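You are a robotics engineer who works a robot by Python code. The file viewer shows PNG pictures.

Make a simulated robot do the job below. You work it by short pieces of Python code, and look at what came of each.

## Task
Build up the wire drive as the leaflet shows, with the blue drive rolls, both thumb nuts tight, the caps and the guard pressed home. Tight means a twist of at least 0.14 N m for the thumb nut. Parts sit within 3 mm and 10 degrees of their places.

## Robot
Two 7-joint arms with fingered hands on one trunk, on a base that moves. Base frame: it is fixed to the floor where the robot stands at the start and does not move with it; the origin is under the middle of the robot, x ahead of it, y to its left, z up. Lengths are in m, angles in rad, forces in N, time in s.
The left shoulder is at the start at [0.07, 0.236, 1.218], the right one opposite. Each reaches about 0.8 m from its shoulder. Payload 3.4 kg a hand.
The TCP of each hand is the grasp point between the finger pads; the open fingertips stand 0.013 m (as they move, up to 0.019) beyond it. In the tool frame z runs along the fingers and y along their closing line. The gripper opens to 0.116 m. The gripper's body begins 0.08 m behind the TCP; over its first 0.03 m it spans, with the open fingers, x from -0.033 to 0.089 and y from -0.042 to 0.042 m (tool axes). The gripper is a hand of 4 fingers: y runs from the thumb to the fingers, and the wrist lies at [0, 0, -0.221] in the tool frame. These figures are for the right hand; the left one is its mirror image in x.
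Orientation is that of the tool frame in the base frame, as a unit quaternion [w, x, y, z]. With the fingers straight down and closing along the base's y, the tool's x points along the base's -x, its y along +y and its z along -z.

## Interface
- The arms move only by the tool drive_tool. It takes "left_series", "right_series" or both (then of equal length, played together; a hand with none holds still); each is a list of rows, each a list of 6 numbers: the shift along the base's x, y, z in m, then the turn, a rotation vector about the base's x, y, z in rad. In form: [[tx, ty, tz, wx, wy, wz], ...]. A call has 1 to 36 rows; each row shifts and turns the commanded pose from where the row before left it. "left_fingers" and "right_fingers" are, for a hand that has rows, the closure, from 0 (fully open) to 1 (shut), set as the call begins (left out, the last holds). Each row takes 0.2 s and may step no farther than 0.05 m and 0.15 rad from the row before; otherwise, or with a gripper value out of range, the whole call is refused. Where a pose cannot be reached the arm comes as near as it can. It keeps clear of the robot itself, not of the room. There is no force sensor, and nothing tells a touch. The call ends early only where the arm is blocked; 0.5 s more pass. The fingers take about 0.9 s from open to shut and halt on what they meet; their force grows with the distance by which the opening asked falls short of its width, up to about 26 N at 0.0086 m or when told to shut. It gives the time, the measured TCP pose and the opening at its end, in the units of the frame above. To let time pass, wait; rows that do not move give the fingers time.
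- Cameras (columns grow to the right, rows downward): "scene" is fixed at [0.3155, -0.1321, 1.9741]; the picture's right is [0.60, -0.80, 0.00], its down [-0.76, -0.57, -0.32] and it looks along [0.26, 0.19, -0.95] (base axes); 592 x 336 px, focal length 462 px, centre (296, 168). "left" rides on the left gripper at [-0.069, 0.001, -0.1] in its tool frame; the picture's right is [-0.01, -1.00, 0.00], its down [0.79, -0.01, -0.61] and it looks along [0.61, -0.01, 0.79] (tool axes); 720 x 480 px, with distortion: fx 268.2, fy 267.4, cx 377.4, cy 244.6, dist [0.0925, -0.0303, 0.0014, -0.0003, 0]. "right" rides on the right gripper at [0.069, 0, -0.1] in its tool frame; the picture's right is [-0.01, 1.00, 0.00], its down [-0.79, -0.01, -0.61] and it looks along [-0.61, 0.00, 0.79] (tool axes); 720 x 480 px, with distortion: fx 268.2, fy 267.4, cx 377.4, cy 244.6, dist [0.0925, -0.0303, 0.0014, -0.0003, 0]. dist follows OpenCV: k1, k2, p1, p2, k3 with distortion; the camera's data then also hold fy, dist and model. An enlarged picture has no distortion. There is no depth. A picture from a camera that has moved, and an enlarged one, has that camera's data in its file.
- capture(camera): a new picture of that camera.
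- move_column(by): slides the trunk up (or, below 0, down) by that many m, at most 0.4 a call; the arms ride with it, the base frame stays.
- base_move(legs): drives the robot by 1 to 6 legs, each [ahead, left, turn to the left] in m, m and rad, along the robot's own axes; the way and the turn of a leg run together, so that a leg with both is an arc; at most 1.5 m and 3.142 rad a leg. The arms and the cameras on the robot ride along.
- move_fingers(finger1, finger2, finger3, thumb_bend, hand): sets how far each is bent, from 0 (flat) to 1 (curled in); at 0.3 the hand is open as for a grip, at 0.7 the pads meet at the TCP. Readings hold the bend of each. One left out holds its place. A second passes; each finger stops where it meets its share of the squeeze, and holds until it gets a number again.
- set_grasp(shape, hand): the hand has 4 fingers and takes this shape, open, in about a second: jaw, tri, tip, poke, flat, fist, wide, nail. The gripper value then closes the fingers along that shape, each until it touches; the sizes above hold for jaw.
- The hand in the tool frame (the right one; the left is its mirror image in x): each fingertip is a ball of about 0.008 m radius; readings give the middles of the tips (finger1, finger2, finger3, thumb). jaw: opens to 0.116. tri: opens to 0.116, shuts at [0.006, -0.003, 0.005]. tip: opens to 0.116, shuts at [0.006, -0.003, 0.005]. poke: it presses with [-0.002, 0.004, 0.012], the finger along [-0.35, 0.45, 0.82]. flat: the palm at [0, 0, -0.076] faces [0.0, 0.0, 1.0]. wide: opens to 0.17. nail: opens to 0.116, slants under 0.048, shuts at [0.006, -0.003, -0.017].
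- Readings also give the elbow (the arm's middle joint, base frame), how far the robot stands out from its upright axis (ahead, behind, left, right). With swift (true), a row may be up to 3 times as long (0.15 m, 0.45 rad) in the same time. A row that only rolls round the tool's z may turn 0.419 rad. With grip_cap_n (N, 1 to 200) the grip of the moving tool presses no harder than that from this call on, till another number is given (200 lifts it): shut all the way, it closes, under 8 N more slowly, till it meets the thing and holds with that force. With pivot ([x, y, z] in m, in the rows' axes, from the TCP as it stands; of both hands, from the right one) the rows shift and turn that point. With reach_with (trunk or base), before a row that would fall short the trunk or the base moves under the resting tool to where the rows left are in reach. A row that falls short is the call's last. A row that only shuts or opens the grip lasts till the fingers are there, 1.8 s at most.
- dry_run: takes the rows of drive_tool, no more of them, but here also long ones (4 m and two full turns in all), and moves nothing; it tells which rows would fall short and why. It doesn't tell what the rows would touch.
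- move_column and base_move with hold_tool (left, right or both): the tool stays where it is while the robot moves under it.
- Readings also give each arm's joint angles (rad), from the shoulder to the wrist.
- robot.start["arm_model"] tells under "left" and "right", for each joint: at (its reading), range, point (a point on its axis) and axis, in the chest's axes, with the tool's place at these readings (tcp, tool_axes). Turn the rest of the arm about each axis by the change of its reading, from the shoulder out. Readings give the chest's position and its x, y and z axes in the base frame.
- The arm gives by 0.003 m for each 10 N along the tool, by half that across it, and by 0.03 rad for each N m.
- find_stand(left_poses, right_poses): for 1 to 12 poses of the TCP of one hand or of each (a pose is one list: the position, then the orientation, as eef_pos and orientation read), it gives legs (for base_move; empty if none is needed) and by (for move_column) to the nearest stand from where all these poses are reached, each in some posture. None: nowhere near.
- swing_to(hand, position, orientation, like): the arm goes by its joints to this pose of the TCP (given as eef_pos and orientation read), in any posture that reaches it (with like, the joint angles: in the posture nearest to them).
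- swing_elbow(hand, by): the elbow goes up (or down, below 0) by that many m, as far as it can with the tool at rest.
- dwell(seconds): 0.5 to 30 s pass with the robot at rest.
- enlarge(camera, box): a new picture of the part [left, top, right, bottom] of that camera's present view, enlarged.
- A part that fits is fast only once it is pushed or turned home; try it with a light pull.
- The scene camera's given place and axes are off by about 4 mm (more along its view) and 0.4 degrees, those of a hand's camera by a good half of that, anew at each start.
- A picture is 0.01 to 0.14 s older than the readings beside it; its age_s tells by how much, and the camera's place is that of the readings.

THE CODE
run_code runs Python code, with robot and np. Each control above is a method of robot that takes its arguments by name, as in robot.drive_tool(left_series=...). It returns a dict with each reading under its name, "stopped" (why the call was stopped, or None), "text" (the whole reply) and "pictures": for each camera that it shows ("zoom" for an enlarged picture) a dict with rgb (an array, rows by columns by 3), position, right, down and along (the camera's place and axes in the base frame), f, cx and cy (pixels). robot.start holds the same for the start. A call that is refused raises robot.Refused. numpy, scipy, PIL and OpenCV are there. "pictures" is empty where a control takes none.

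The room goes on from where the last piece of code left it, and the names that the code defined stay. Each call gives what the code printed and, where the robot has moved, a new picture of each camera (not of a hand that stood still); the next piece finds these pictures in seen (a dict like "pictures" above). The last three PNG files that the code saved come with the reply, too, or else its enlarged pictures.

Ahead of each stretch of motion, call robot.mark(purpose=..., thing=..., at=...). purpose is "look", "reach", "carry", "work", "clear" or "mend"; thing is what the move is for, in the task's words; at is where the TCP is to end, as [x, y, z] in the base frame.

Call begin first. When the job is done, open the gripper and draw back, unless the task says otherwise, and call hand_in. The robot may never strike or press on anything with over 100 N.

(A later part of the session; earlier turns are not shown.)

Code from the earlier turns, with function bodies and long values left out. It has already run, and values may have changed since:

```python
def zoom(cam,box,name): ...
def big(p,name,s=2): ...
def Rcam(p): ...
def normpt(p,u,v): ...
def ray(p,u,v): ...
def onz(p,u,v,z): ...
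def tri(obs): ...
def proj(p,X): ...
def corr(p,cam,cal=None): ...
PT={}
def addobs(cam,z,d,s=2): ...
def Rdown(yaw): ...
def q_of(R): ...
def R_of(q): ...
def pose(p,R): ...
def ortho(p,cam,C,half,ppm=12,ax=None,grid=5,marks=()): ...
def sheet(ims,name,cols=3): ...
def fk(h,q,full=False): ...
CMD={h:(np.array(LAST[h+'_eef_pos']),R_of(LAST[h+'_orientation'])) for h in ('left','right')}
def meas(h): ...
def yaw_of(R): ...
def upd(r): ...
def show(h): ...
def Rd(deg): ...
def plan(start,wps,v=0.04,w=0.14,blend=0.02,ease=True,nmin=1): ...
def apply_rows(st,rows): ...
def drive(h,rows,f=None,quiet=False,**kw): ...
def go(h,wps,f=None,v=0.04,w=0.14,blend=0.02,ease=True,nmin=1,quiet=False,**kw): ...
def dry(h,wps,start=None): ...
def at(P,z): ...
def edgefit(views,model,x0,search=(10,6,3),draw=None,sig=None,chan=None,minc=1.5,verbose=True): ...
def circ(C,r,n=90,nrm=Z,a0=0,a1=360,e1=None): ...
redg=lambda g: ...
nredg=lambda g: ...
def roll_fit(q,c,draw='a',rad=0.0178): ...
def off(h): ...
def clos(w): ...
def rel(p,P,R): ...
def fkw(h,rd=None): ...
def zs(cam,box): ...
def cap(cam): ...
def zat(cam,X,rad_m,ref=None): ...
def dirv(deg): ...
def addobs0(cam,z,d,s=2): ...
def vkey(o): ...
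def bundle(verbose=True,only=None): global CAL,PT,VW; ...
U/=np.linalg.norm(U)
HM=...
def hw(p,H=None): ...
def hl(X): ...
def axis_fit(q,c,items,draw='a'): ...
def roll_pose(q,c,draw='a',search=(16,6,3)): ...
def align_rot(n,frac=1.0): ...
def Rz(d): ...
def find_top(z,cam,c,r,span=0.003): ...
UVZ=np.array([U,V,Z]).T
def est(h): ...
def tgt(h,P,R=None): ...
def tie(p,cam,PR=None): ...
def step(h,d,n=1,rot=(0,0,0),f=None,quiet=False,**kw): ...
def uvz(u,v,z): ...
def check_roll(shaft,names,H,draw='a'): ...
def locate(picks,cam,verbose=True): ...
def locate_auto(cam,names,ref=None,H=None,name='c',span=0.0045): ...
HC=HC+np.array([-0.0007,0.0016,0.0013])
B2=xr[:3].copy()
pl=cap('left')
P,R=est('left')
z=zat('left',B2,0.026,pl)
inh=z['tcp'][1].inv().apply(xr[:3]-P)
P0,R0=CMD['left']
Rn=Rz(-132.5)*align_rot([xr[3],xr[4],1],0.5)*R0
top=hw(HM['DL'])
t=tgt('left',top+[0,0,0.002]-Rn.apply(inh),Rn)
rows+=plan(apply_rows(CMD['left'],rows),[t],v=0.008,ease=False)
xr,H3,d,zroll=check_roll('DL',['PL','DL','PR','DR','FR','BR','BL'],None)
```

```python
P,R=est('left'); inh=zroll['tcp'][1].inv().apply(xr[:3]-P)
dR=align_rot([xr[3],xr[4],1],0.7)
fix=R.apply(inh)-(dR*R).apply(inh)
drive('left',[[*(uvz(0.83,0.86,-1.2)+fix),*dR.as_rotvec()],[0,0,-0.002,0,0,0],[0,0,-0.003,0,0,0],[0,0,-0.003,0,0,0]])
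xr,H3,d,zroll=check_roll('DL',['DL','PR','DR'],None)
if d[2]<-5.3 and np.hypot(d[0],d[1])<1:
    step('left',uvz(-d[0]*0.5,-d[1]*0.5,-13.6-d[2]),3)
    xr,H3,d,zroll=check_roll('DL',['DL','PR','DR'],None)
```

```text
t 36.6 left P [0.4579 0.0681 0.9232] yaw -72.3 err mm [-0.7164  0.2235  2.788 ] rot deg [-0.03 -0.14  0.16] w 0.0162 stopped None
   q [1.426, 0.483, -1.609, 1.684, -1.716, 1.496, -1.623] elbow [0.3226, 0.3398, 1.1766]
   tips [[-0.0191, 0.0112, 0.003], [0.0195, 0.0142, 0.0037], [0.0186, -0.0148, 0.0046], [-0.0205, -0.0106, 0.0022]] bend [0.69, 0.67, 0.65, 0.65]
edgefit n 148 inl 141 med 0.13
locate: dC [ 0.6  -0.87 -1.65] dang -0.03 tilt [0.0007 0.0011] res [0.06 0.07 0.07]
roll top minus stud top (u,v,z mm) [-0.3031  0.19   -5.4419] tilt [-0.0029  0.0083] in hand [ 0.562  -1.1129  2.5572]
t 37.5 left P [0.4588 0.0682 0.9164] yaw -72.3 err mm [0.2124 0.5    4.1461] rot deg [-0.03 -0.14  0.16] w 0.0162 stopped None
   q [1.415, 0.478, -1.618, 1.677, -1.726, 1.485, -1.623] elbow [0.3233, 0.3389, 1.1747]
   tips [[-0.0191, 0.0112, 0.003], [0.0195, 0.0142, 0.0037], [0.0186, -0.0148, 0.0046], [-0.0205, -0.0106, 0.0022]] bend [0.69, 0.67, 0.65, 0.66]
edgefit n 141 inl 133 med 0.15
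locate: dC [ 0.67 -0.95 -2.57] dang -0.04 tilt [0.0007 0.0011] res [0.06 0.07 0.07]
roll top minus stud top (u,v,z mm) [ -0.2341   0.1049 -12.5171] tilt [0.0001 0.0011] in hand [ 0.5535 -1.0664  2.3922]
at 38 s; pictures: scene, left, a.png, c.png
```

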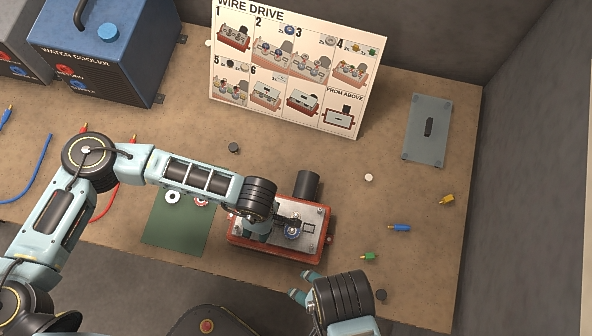

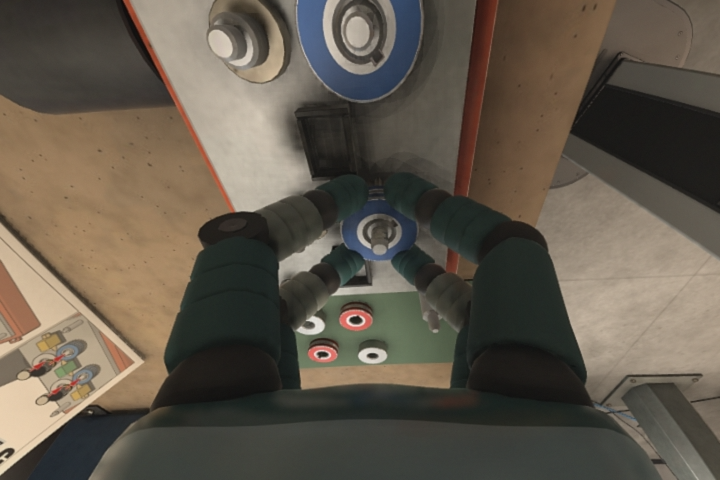

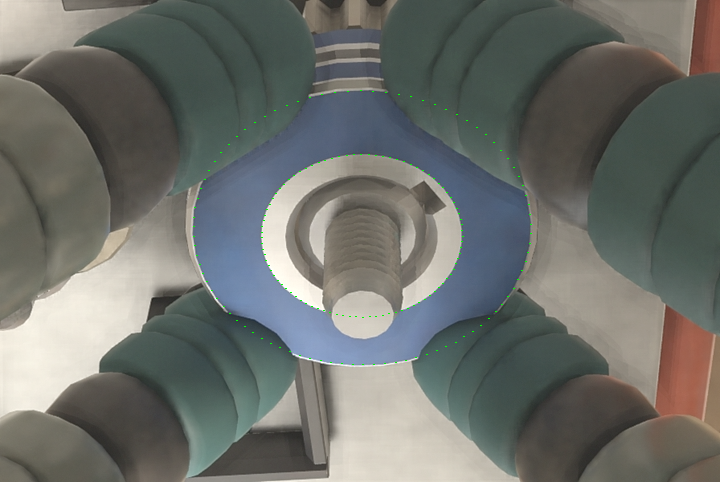

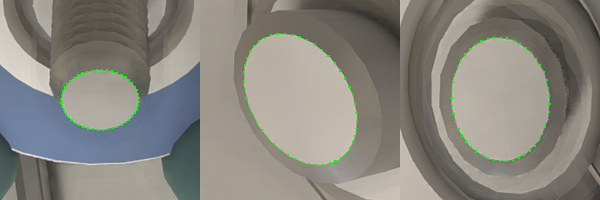

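```python
robot.mark(purpose='clear',thing='second blue drive roll',at=[0.458,0.068,0.98])
P0,R0=CMD['left']
drive('left',[[0]*6,[0,0,0.001,0,0,0]],f=clos(0.032),quiet=True)
W1=PT['W1']+np.array([0.0003,0.0005,0])
robot.mark(purpose='reach',thing='pressure roll',at=[float(v) for v in at(W1,0.836)])
t=tgt('left',at(W1,0.860),Rd(-67.2))
go('left',[(at(P0,0.985),R0),(at(t[0],0.98),t[1]),t],f=clos(0.033),blend=0.03)
pl=cap('left'); P,R=est('left')
zw=zat('left',W1,0.028,pl); big(zw,'b',1.5)
q=corr(zw,'left')
print(edgefit([q],lambda x:[(circ(x[:3],x[3]),0),(circ(x[:3],x[4]),0)],[*W1,0.0079,0.0175],search=(20,8,3),sig=[1,1,1e-5,1,1],draw='a')*1000)
```

```text
t 42.3 left P [0.4733 0.2701 0.86  ] yaw -67.2 err mm [-1.1262  1.0059  1.6   ] rot deg [-0.03 -0.25  0.04] w 0.0328 stopped None
   q [1.281, 0.984, -1.62, 1.705, -1.778, 1.302, -1.99] elbow [0.2384, 0.4485, 1.168]
   tips [[-0.0193, 0.0251, 0.0045], [0.0184, 0.024, 0.0049], [0.0185, -0.0242, 0.0042], [-0.0186, -0.0248, 0.0051]] bend [0.58, 0.59, 0.59, 0.59]
edgefit n 179 inl 122 med 0.59
[475.0003 269.507  833.0412   7.7394  17.9459]
at 42 s; pictures: scene, left, b.png, a.png
```

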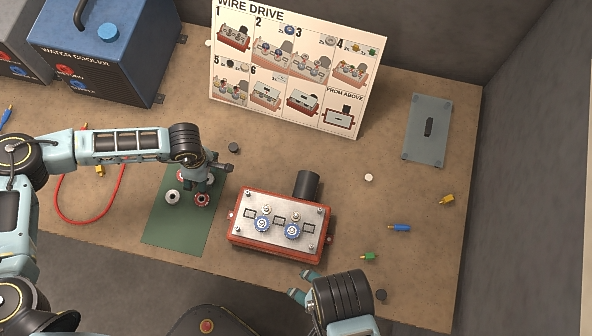

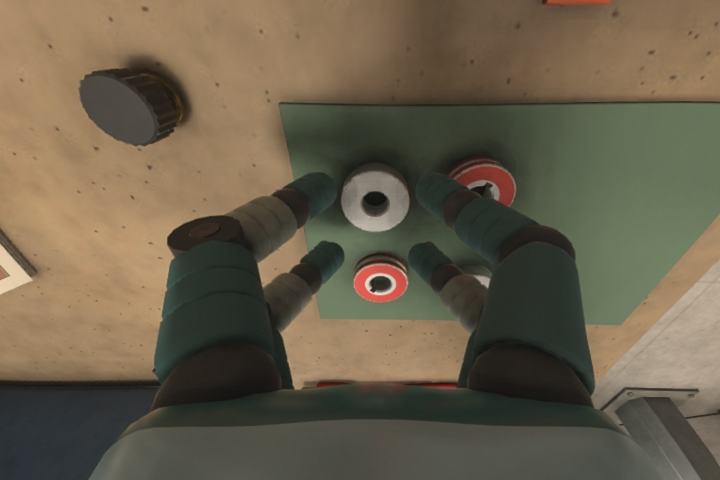

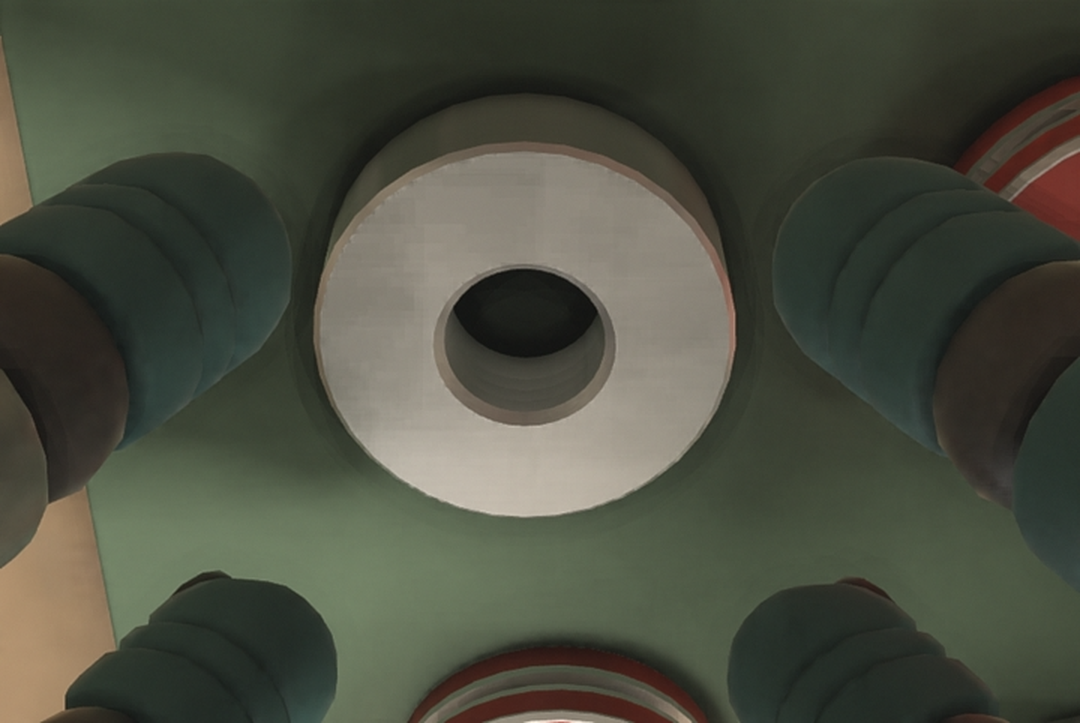

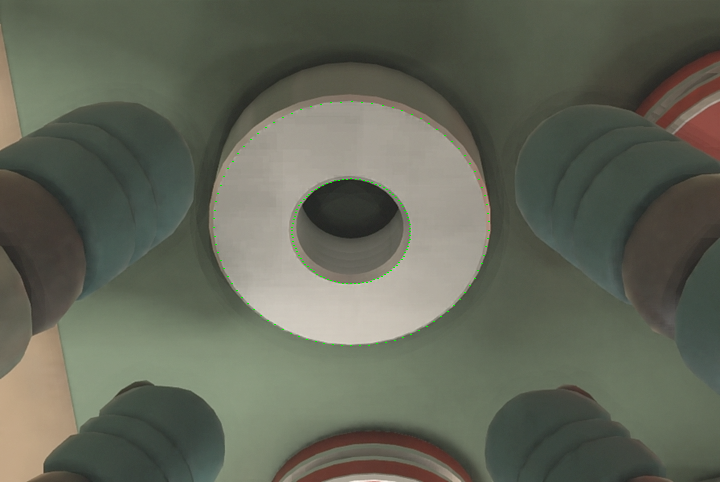

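```python
def camdir(q,c):
    d=q['position']-c; d=np.array([d[0],d[1],0]); return d/np.linalg.norm(d)
e=camdir(q,W1)
xw=edgefit([q],lambda x:[(circ(x[:3],x[3],70,e1=e,a0=70,a1=290),1),(circ(x[:3],x[4],70,e1=e,a0=110,a1=250),-1),(circ(x[:3]+[0,0,x[5]],x[6],50,e1=e,a0=-60,a1=60),-1),(circ(x[:3]+[0,0,x[7]],0.0071,50,e1=e,a0=-60,a1=60),1)],[0.475,0.2695,0.833,0.0079,0.0176,-0.0006,0.0182,-0.0008],search=(6,3,2),sig=[1,1,1e-5,1,1,.0001,1,1],draw='a'); print(xw*1000)
```

```text
edgefit n 240 inl 234 med 0.11
[475.1804 269.3981 833.       7.9591  17.9441  -0.5939  18.4226  -0.8051]
at 42 s; pictures: a.png
```

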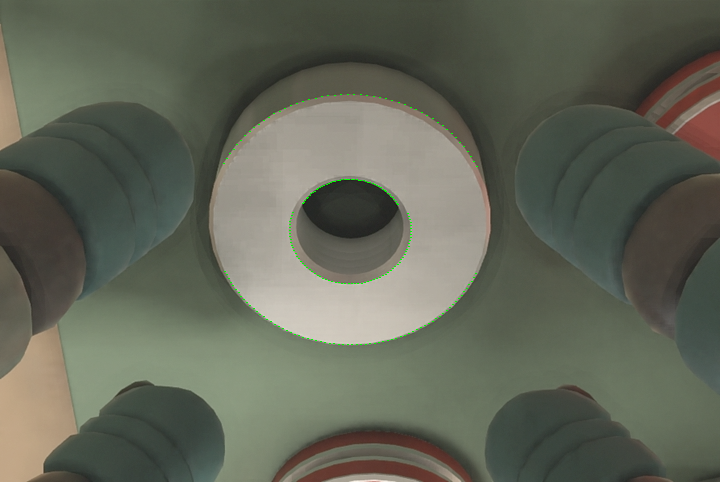

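```python
def white_pose(q,c,draw='a',search=(12,6,3,2),tilt=True):
    e=camdir(q,c)
    def model(x):
        n=np.array([x[3],x[4],1.]); C=x[:3]
        return [(circ(C,0.00794,70,n,70,290,e),1),(circ(C,0.0179,70,n,95,265,e),-1),(circ(C-0.0006*n,0.01838,40,n,-50,50,e),-1),(circ(C-0.0008*n,0.00709,40,n,-55,55,e),1)]
    return edgefit([q],model,[*c,0,0],search=search,draw=draw,sig=[1,1,1,0.02,0.02])
xw=white_pose(q,xw[:3],None); print(xw)
def grab_roll(C):
    R=CMD['left'][1]
    t=tgt('left',C-R.apply([-0.0003,0.0003,0.0035]))
    go('left',[t],v=0.008,quiet=True)
    drive('left',[[0]*6,[0,0,0.0007,0,0,0],[0,0,0.0007,0,0,0]],f=1.0,grip_cap_n=15)
grab_roll(xw[:3])
def coarse(z,cam,c,r,span=0.005):
    uv,_=find_top(z,cam,c,r,span); return onz(corr(z,cam),*uv,c[2])
pl=cap('left'); P,R=est('left'); c=P+R.apply([0,0,0.0028])
z=zat('left',c,0.026,pl); xr=white_pose(corr(z,'left'),coarse(z,'left',c,0.0079)); inh=z['tcp'][1].inv().apply(xr[:3]-P); print(xr,inh*1000)
```

```text
edgefit n 219 inl 211 med 0.14
[0.4753 0.269  0.8338 0.0035 0.0115]
t 45.5 left P [0.4752 0.2684 0.8388] yaw -67.2 err mm [-0.5417  0.0137  1.7286] rot deg [-0.03 -0.25  0.04] w 0.0105 stopped None
   q [1.244, 0.953, -1.634, 1.656, -1.799, 1.26, -1.995] elbow [0.2431, 0.4432, 1.1626]
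   tips [[-0.0188, 0.0085, 0.0022], [0.0192, 0.0181, 0.0035], [0.0192, -0.0182, 0.0039], [-0.0194, -0.0047, 0.0019]] bend [0.7, 0.63, 0.63, 0.74]
edgefit n 177 inl 172 med 0.15
[ 0.4745  0.273   0.8351 -0.0337  0.0307] [3.6533 1.0673 3.5417]
at 45 s; pictures: scene, left, a.png
```

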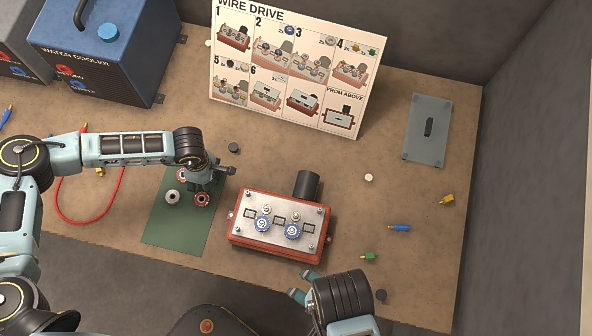

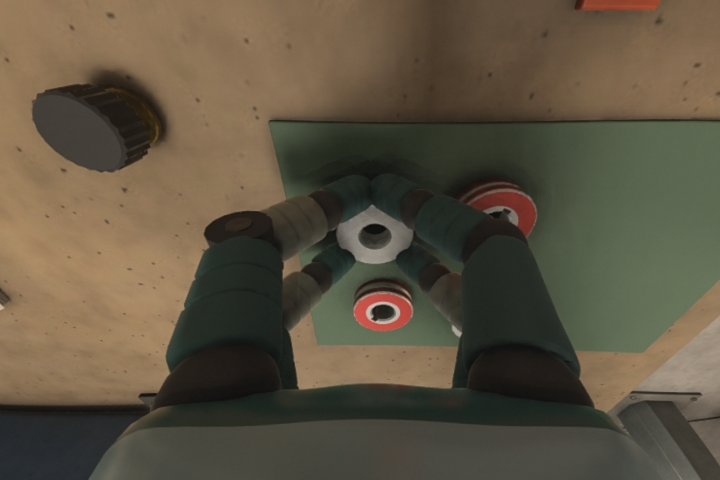

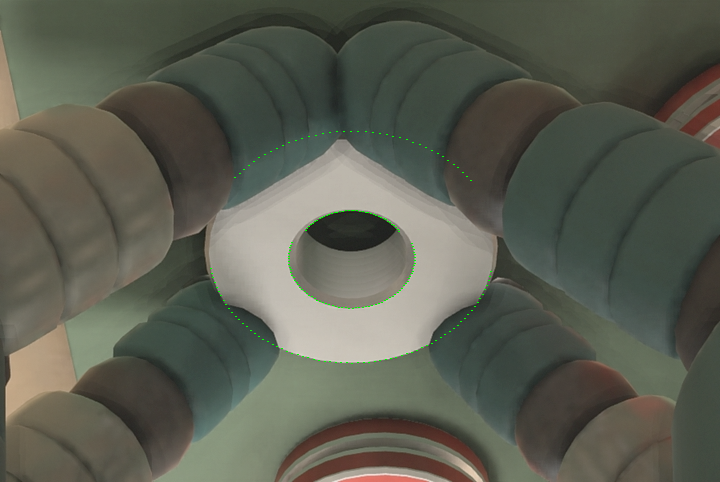

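```python
robot.mark(purpose='mend',thing='pressure roll',at=[0.4745,0.273,0.837])
drive('left',[[0,0,-0.001,0,0,0]],quiet=True)
drive('left',[[0]*6,[0]*6],f=clos(0.032))
pl=cap('left'); P,R=est('left'); c=P+R.apply([0.003,0.001,0.004])
z=zat('left',c,0.026,pl); xr=white_pose(corr(z,'left'),coarse(z,'left',c,0.0079)); inh=z['tcp'][1].inv().apply(xr[:3]-P); print(xr,inh*1000)
```

```text
t 47.3 left P [0.4753 0.2691 0.839 ] yaw -67.2 err mm [-0.4417  0.7137  2.9286] rot deg [-0.03 -0.25  0.04] w 0.032 stopped None
   q [1.243, 0.949, -1.634, 1.655, -1.801, 1.258, -1.995] elbow [0.2414, 0.4408, 1.1604]
   tips [[-0.0196, 0.0232, 0.005], [0.0191, 0.0245, 0.0041], [0.0196, -0.0237, 0.0048], [-0.0191, -0.0242, 0.0048]] bend [0.59, 0.59, 0.59, 0.59]
edgefit n 220 inl 220 med 0.12
[ 0.4746  0.2719  0.8329  0.0024 -0.005 ] [2.5988 0.7305 4.7767]
at 47 s; pictures: scene, left, a.png
```

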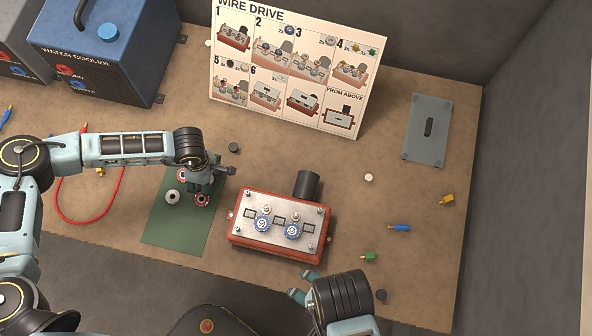

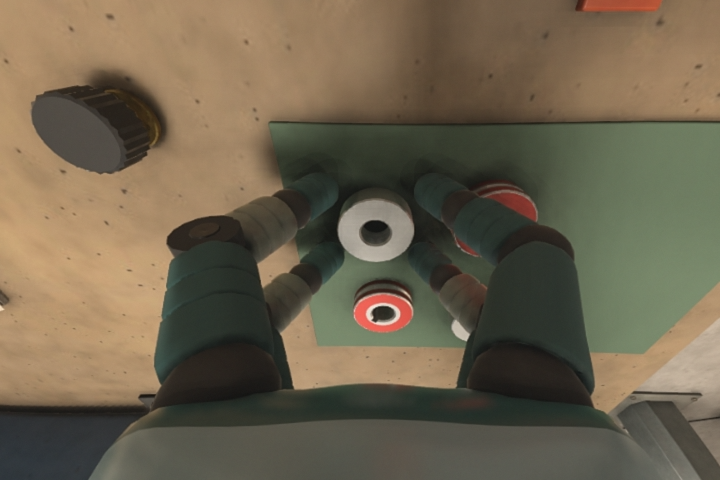

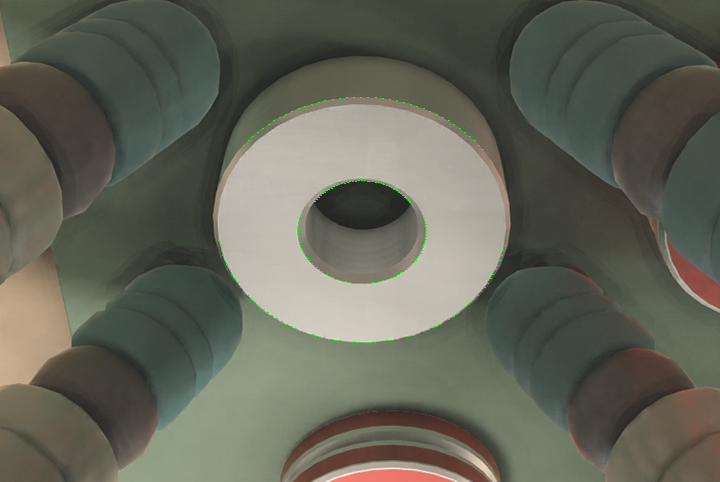

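```python
R=CMD['left'][1]
step('left',R.apply([0.0028,0.0005,0.0011]),quiet=True)
drive('left',[[0]*6],f=clos(0.012),grip_cap_n=15)
def see_white(draw='a'):
    global inh
    pl=cap('left'); P,R=est('left'); c=P+R.apply([0.0,0.0,0.003])
    z=zat('left',c,0.026,pl); xr=white_pose(corr(z,'left'),coarse(z,'left',c,0.0079),draw); inh=z['tcp'][1].inv().apply(xr[:3]-P); print(xr,'in hand',inh*1000); return xr
xr=see_white()
```

```text
t 49.0 left P [0.475  0.2713 0.8363] yaw -67.2 err mm [-0.1176  0.1387  1.3286] rot deg [-0.03 -0.25  0.04] w 0.0182 stopped None
   q [1.239, 0.958, -1.634, 1.655, -1.801, 1.253, -2.002] elbow [0.2397, 0.4419, 1.1559]
   tips [[-0.0187, 0.014, 0.0042], [0.019, 0.0121, 0.0029], [0.0191, -0.0133, 0.0025], [-0.0187, -0.0153, 0.003]] bend [0.66, 0.68, 0.67, 0.63]
edgefit n 180 inl 162 med 0.16
[0.4749 0.2706 0.8348 0.0077 0.0129] in hand [-1.478  -0.0461  1.7694]
at 49 s; pictures: scene, left, a.png
```

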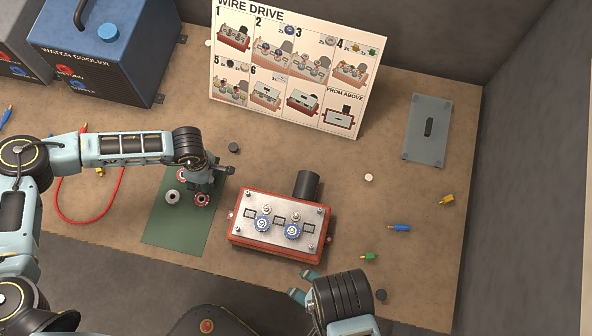

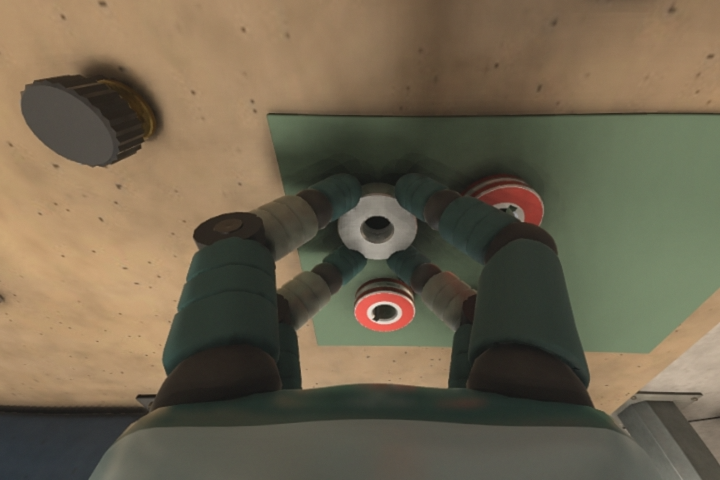

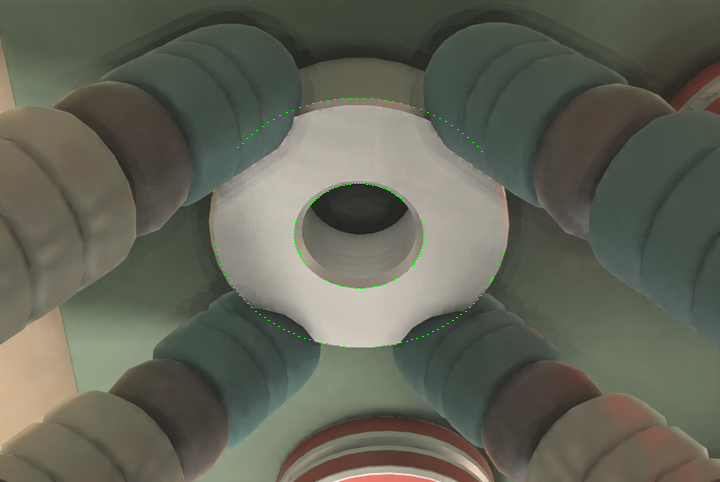

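```python
HA=(HC+np.array([0.0007,-0.0006,-0.0008]),np.arctan2(U[1],U[0]))
def carry_white(shaft):
    P0,R0=CMD['left']; Rn=R0
    top=hw(HM[shaft],HA)
    robot.mark(purpose='carry',thing='pressure roll',at=[float(v) for v in top-[0,0,0.005]])
    t=tgt('left',top+[0,0,0.007]-Rn.apply(inh),Rn)
    rows=plan(CMD['left'],[(P0+[0,0,0.012],R0)],v=0.012,ease=False)
    rows+=plan(apply_rows(CMD['left'],rows),[(at(P0,0.985),R0),(at(t[0],0.985),Rn),(t[0]+[0,0,0.018],Rn)],blend=0.025)
    rows+=plan(apply_rows(CMD['left'],rows),[t],v=0.007,ease=False)
    drive('left',rows)
def check_white(shaft,names,draw='a'):
    xr=see_white(draw)
    Hn,pk=locate_auto('left',names,None,HA)
    d=(xr[:3]-hw(HM[shaft],Hn))@UVZ*1000
    print('roll top minus pin top (u,v,z mm)',d)
    return xr,Hn,d
carry_white('PR')
xr,Hn,d=check_white('PR',['PR','BR','FR','DR','DL','PL'])
```

```text
t 53.5 left P [0.5185 0.0185 0.931 ] yaw -67.2 err mm [-1.3123  0.7327  3.1728] rot deg [ 0.13 -0.22  0.04] w 0.0181 stopped None
   q [1.438, 0.218, -1.581, 1.267, -1.688, 1.492, -1.689] elbow [0.3421, 0.2683, 1.1826]
   tips [[-0.0188, 0.013, 0.0029], [0.0187, 0.011, 0.0026], [0.0191, -0.0133, 0.0025], [-0.0198, -0.0142, 0.003]] bend [0.67, 0.68, 0.67, 0.64]
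edgefit n 149 inl 126 med 0.34
[ 0.5191  0.0176  0.9272  0.0093 -0.0022] in hand [-0.9514 -0.3601  2.2365]
dropped DR
locate: dC [ 0.63 -0.84 -1.69] dang -0.02 tilt [ 0.0032 -0.0005] res [0.17 0.09 0.08 0.13 0.11]
roll top minus pin top (u,v,z mm) [-0.7227 -0.1424  7.4233]
at 53 s; pictures: scene, left, a.png, c.png
```

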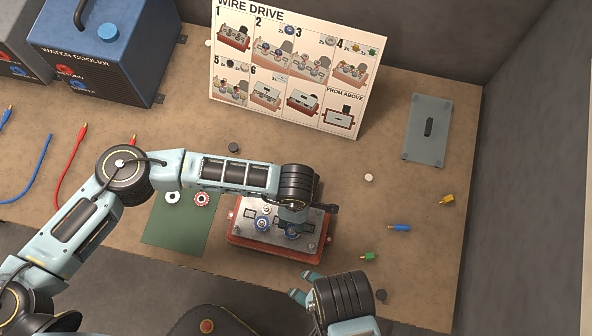

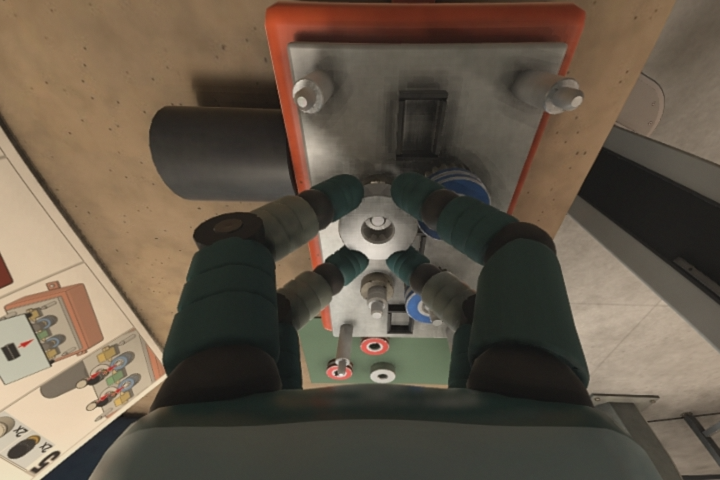

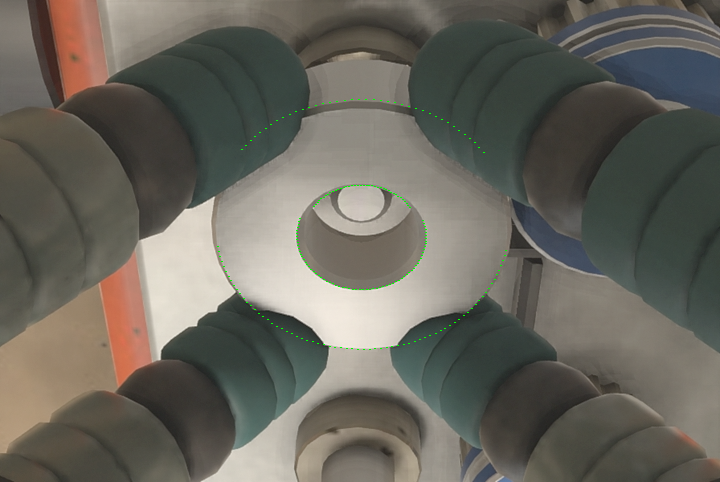

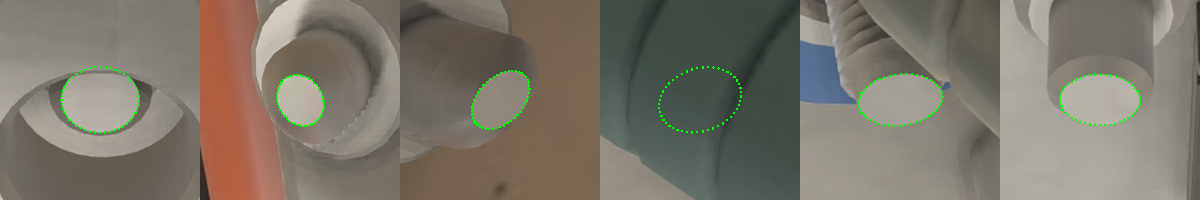

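```python
def seat_white(shaft,names,d):
    drive('left',[[*uvz(-d[0]*0.8,-d[1],-1.5),0,0,0],[0,0,-0.002,0,0,0],[0,0,-0.003,0,0,0],[0,0,-0.003,0,0,0]],quiet=True)
    d0=d; xr,Hn,d=check_white(shaft,names)
    if d[2]<d0[2]-7.5 and np.hypot(d[0],d[1])<1.3:
        step('left',uvz(0,0,-8.3-d[2]),3)
        xr,Hn,d=check_white(shaft,names)
    return d
d=seat_white('PR',['PR','BR','FR','DL','PL'],d)
```

```text
edgefit n 163 inl 139 med 0.35
[0.5199 0.0164 0.9187 0.0277 0.0133] in hand [-1.7222 -0.1868  1.1895]
locate: dC [ 1.11 -0.73 -0.58] dang -0.04 tilt [ 0.0034 -0.0002] res [0.12 0.08 0.06 0.13 0.13]
roll top minus pin top (u,v,z mm) [ 0.5332 -0.3044 -2.1406]
t 55.5 left P [0.5191 0.0178 0.9167] yaw -67.2 err mm [-1.0677  0.5105  4.5322] rot deg [ 0.13 -0.22  0.04] w 0.0179 stopped None
   q [1.414, 0.213, -1.595, 1.253, -1.705, 1.464, -1.691] elbow [0.3382, 0.2658, 1.172]
   tips [[-0.0188, 0.013, 0.0029], [0.0187, 0.011, 0.0026], [0.0194, -0.0125, 0.003], [-0.0201, -0.0137, 0.0024]] bend [0.67, 0.68, 0.67, 0.64]
edgefit n 146 inl 123 med 0.39
[0.5199 0.0163 0.9129 0.0205 0.0077] in hand [-1.9128 -0.182   0.8453]
locate: dC [ 1.14 -0.59 -1.84] dang -0.0 tilt [ 0.0035 -0.0004] res [0.13 0.07 0.07 0.14 0.14]
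roll top minus pin top (u,v,z mm) [ 0.8464 -0.3986 -6.6925]
at 55 s; pictures: scene, left, a.png, c.png
```

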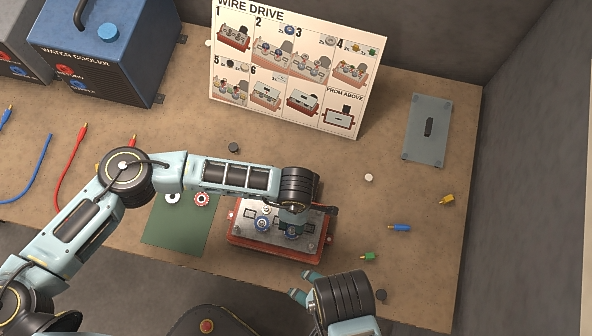

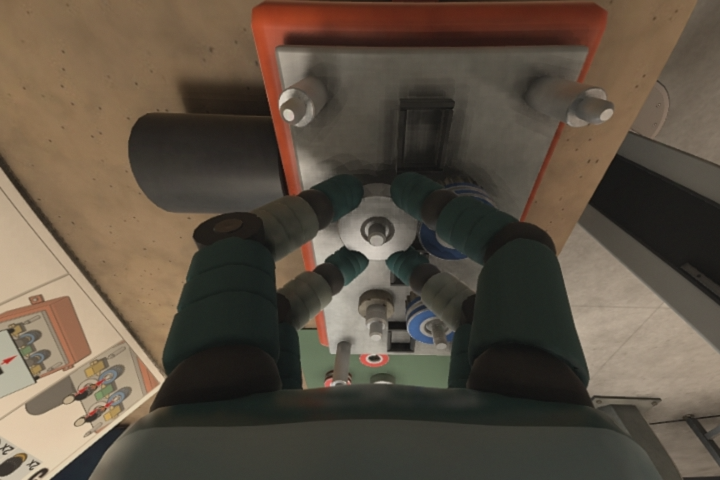

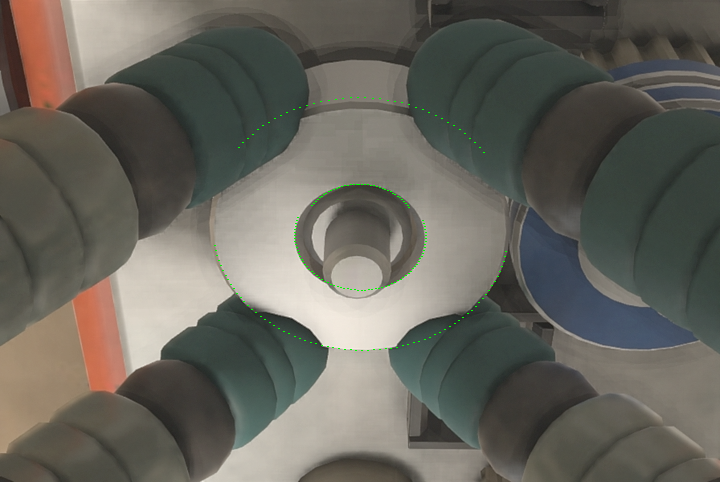

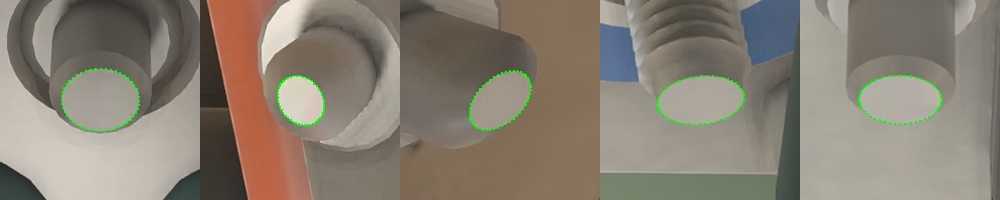

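```python
def release_up(w,dz,thing,h='left'):
    robot.mark(purpose='clear',thing=thing,at=[float(v) for v in CMD[h][0]+[0,0,dz]])
    rows=[[0]*6,[0]*6,[0,0,0.002,0,0,0],[0,0,0.006,0,0,0]]
    n=int(np.ceil((dz-0.008)/0.02)); rows+=[[0,0,(dz-0.008)/n,0,0,0]]*n
    drive(h,rows,f=clos(w),quiet=True)
release_up(0.025,0.05,'pressure roll')
W2=PT['W2']+np.array([0.001,0.0003,0])
robot.mark(purpose='reach',thing='second pressure roll',at=[float(v) for v in at(W2,0.837)])
P0,R0=CMD['left']; t=tgt('left',at(W2,0.858),Rd(-67.2))
go('left',[(at(P0,0.985)+[-0.005,0.01,0],R0),(at(t[0],0.98),t[1]),t],f=clos(0.032),blend=0.03)
pl=cap('left'); zw=zat('left',W2,0.028,pl); xw=white_pose(corr(zw,'left'),coarse(zw,'left',W2,0.0079)); print(xw,(xw[:3]-W2)*1000)
big(zat('scene',hw(HM['DR']),0.06),'b',1.5)
```

```text
t 62.1 left P [0.3867 0.3098 0.859 ] yaw -67.2 err mm [-0.1274  1.5694  2.6   ] rot deg [-0.03 -0.25  0.04] w 0.0305 stopped None
   q [1.272, 1.306, -1.695, 2.047, -1.843, 1.243, -1.95] elbow [0.161, 0.4903, 1.1865]
   tips [[-0.0186, 0.024, 0.005], [0.0189, 0.0247, 0.0048], [0.0196, -0.0236, 0.0051], [-0.0181, -0.0238, 0.0047]] bend [0.59, 0.59, 0.59, 0.6]
edgefit n 218 inl 209 med 0.12
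[0.3857 0.308  0.8329 0.0047 0.003 ] [-0.3394 -0.9814  0.2842]
at 62 s; pictures: scene, left, a.png, b.png
```

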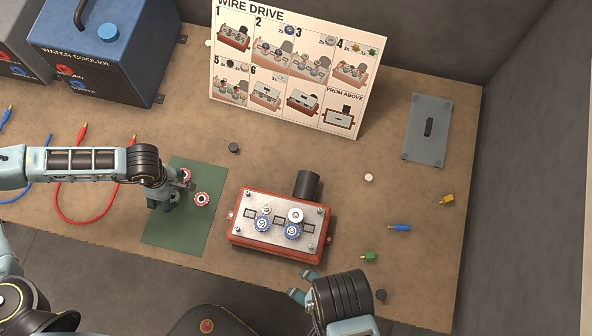

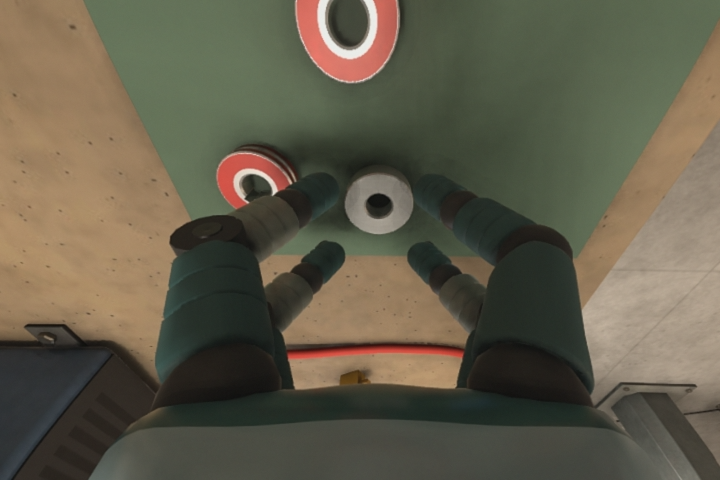

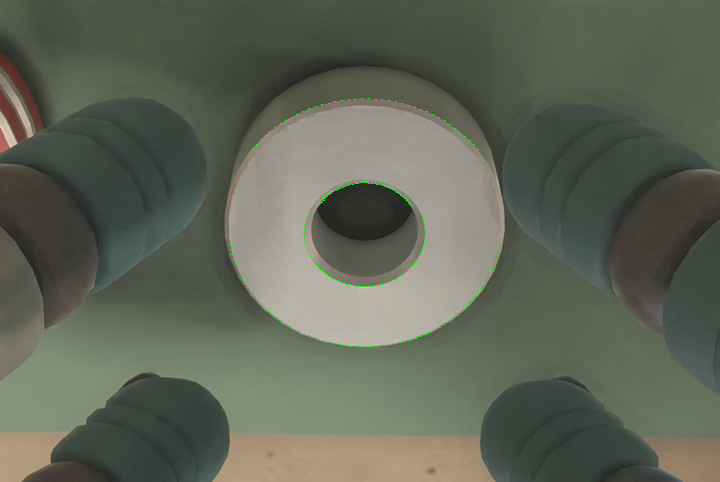

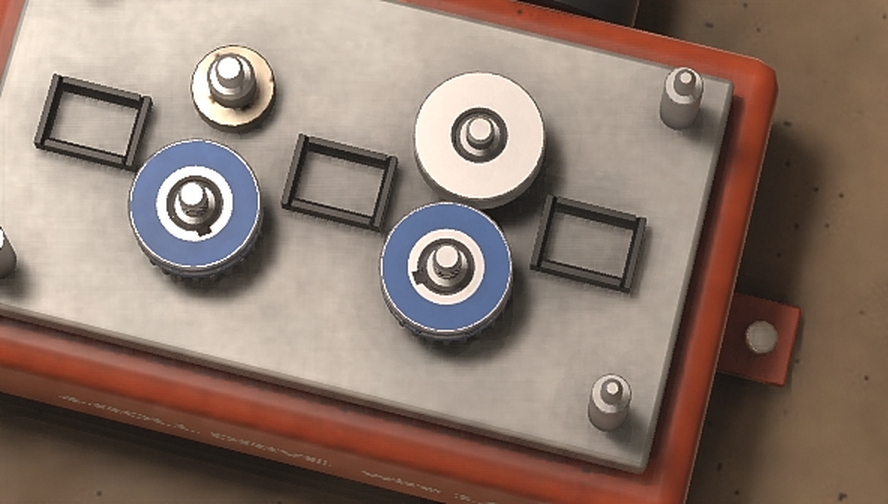

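```python
R=CMD['left'][1]
go('left',[tgt('left',xw[:3]-R.apply([-0.0004,0.0003,0.0031]))],v=0.008,quiet=True)
drive('left',[[0]*6],f=clos(0.012),grip_cap_n=15)
xr=see_white()
```

```text
t 64.3 left P [0.3861 0.3077 0.837 ] yaw -67.3 err mm [0.0435 0.1983 2.6187] rot deg [ 0.16 -0.38 -0.05] w 0.0137 stopped None
   q [1.23, 1.276, -1.714, 2.016, -1.885, 1.194, -1.934] elbow [0.1684, 0.4912, 1.1801]
   tips [[-0.0194, 0.0162, 0.0042], [0.0192, 0.0185, 0.0061], [0.019, -0.0169, 0.0053], [-0.0181, -0.0144, 0.0056]] bend [0.64, 0.62, 0.64, 0.66]
edgefit n 198 inl 161 med 0.53
[ 0.3853  0.3106  0.8309 -0.0174  0.0171] in hand [2.143  0.9149 5.0796]
at 64 s; pictures: scene, left, a.png
```

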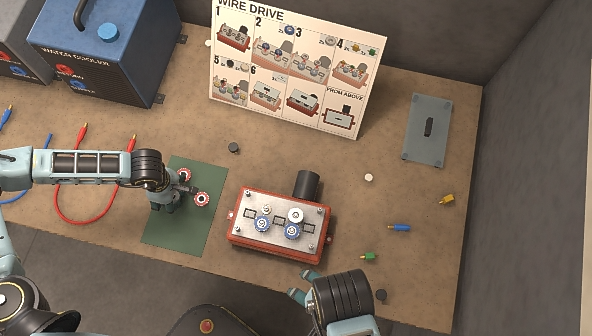

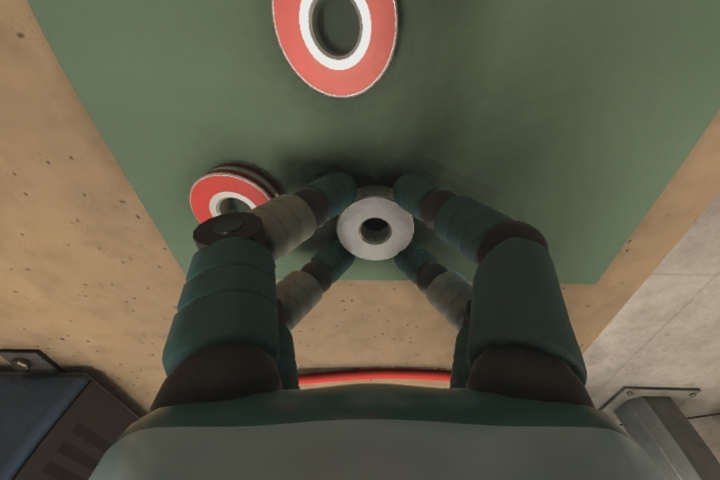

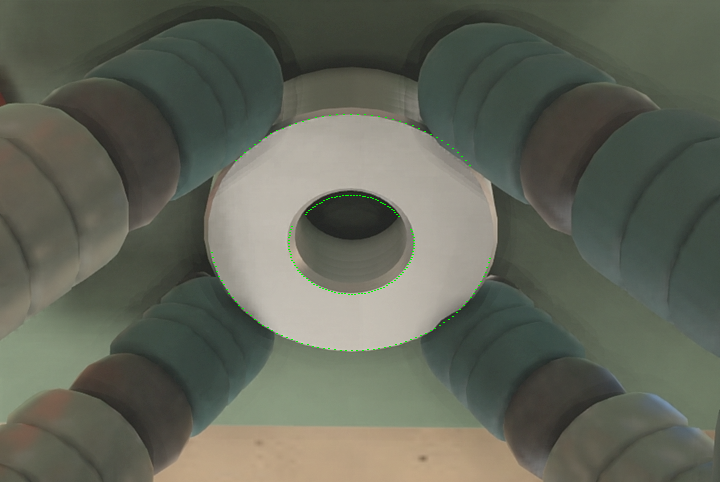

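```python
def white_pose(q,c,draw='a',search=(10,5,3,2)):
    e=camdir(q,c)
    def model(x):
        n=np.array([x[3],x[4],1.]); C=x[:3]
        return [(circ(C,0.00794,70,n,50,310,e),0),(circ(C,0.0179,70,n,120,240,e),0),(circ(C-0.0006*n,0.01845,30,n,75,110,e),0),(circ(C-0.0006*n,0.01845,30,n,250,285,e),0),(circ(C-0.0114*n,0.0185,20,n,-22,22,e),0),(circ(C-0.0008*n,0.00709,40,n,-50,50,e),0)]
    return edgefit([q],model,[*c,0,0],search=search,draw=draw,sig=[1,1,1,0.01,0.01])
robot.mark(purpose='carry',thing='second pressure roll',at=[0.491,0.084,0.915])
drive('left',[[0,0,0.001,0,0,0],[0,0,0.001,0,0,0],[0,0,0.002,0,0,0],[0,0,0.004,0,0,0]],f=clos(0.012))
xr=see_white()
```

```text
t 65.6 left P [0.3853 0.3081 0.8436] yaw -67.1 err mm [-0.7565  0.5983  1.2187] rot deg [-0.06 -0.1   0.11] w 0.0169 stopped None
   q [1.237, 1.285, -1.705, 2.025, -1.873, 1.208, -1.939] elbow [0.1651, 0.4908, 1.1787]
   tips [[-0.0189, 0.013, 0.0042], [0.0192, 0.0148, 0.0035], [0.0191, -0.0155, 0.0033], [-0.0185, -0.0121, 0.0022]] bend [0.67, 0.65, 0.66, 0.65]
edgefit n 239 inl 235 med 0.13
[ 0.3854  0.3094  0.8416 -0.0012  0.0065] in hand [0.9842 0.6109 2.4105]
at 66 s; pictures: scene, left, a.png
```

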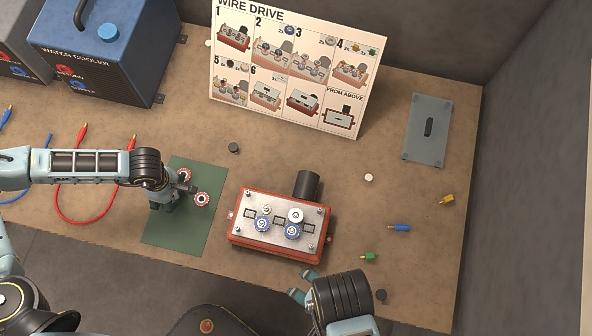

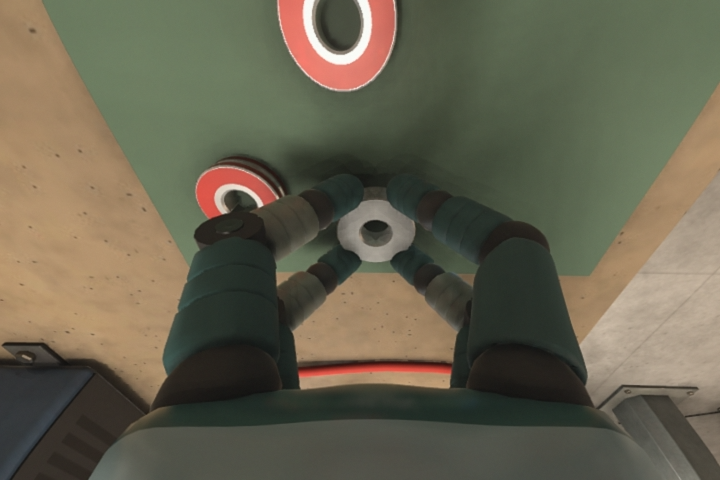

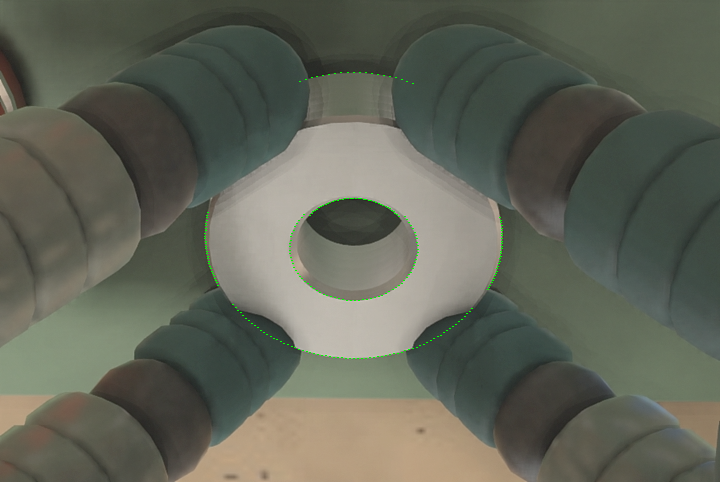

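```python
carry_white('PL')
xr,Hn,d=check_white('PL',['PL','PR','DR'])
```

```text
t 70.2 left P [0.4903 0.0827 0.9295] yaw -67.2 err mm [-1.9432  1.09    1.0317] rot deg [ 0.03 -0.16  0.04] w 0.0152 stopped None
   q [1.417, 0.483, -1.576, 1.569, -1.712, 1.491, -1.651] elbow [0.3215, 0.3394, 1.1765]
   tips [[-0.0191, 0.0121, 0.0039], [0.0192, 0.0148, 0.0035], [0.0191, -0.0155, 0.0033], [-0.0195, -0.0123, 0.004]] bend [0.68, 0.66, 0.65, 0.66]
edgefit n 239 inl 221 med 0.2
[ 0.4915  0.0838  0.9274 -0.0075 -0.0041] in hand [1.2401 0.5489 2.6866]
locate: dC [ 1.49 -1.35  1.1 ] dang 0.05 tilt [0.0016 0.0001] res [0.1  0.12 0.11]
roll top minus pin top (u,v,z mm) [-1.2309 -0.4634  4.8195]
at 70 s; pictures: scene, left, a.png, c.png
```

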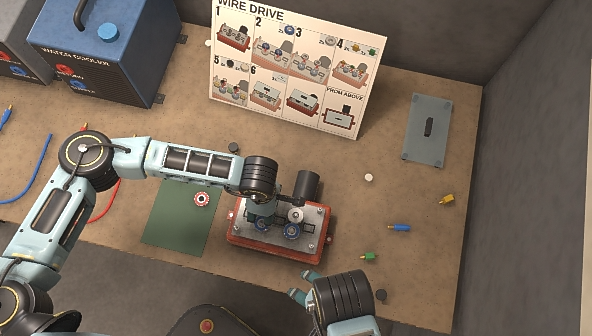

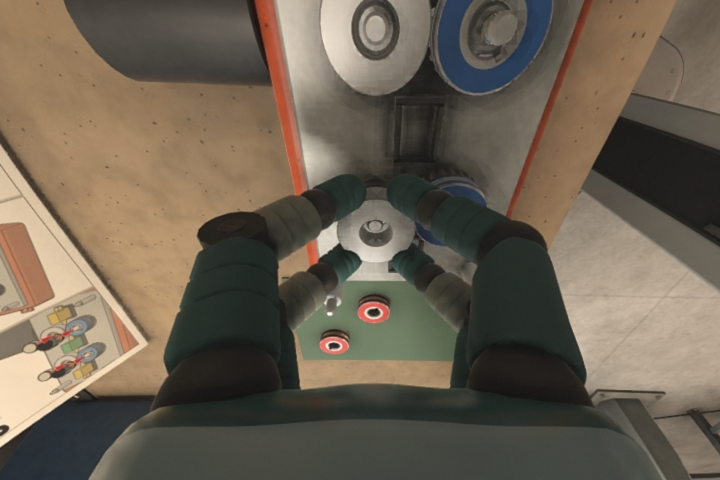

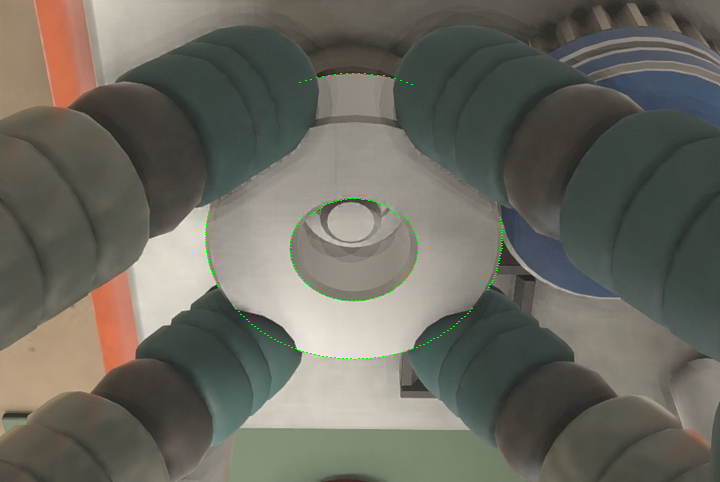

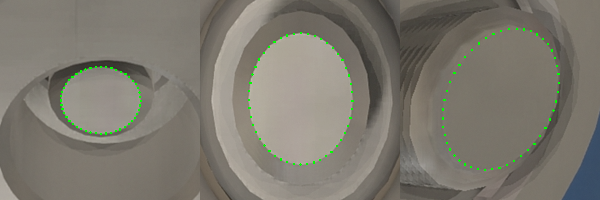

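```python
drive('left',[[*uvz(1.0,0.46,-0.5),0,0,0],[0,0,-0.001,0,0,0],[0,0,-0.0025,0,0,0],[0,0,-0.003,0,0,0]],quiet=True)
d0=d; xr,Hn,d=check_white('PL',['PL','PR','DR'])
if d[2]<d0[2]-5 and np.hypot(d[0],d[1])<1.3:
    step('left',uvz(0,0,-8.6-d[2]),3)
    xr,Hn,d=check_white('PL',['PL','PR','DR'])
```

```text
edgefit n 243 inl 231 med 0.23
[ 0.4925  0.0832  0.9203 -0.0016 -0.0054] in hand [1.2739 0.8318 2.7311]
locate: dC [ 1.95 -0.67  0.33] dang 0.06 tilt [0.0018 0.0001] res [0.1  0.12 0.11]
roll top minus pin top (u,v,z mm) [ 0.1894 -0.3986 -1.4486]
t 72.9 left P [0.4918 0.0813 0.9165] yaw -67.1 err mm [-1.2549  0.4334  2.1831] rot deg [-0.06 -0.1   0.11] w 0.0157 stopped None
   q [1.396, 0.471, -1.588, 1.55, -1.73, 1.468, -1.655] elbow [0.3231, 0.3339, 1.1716]
   tips [[-0.0195, 0.0131, 0.0035], [0.0192, 0.0148, 0.0035], [0.0191, -0.0155, 0.0033], [-0.0188, -0.0127, 0.0024]] bend [0.67, 0.65, 0.66, 0.66]
edgefit n 230 inl 203 med 0.35
[ 0.4926  0.0831  0.9133  0.0083 -0.0119] in hand [1.1471 0.8701 2.612 ]
locate: dC [ 1.66 -0.6  -0.36] dang 0.12 tilt [0.0019 0.0001] res [0.11 0.12 0.11]
roll top minus pin top (u,v,z mm) [ 0.5117 -0.0896 -7.7952]
at 73 s; pictures: scene, left, a.png, c.png
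```

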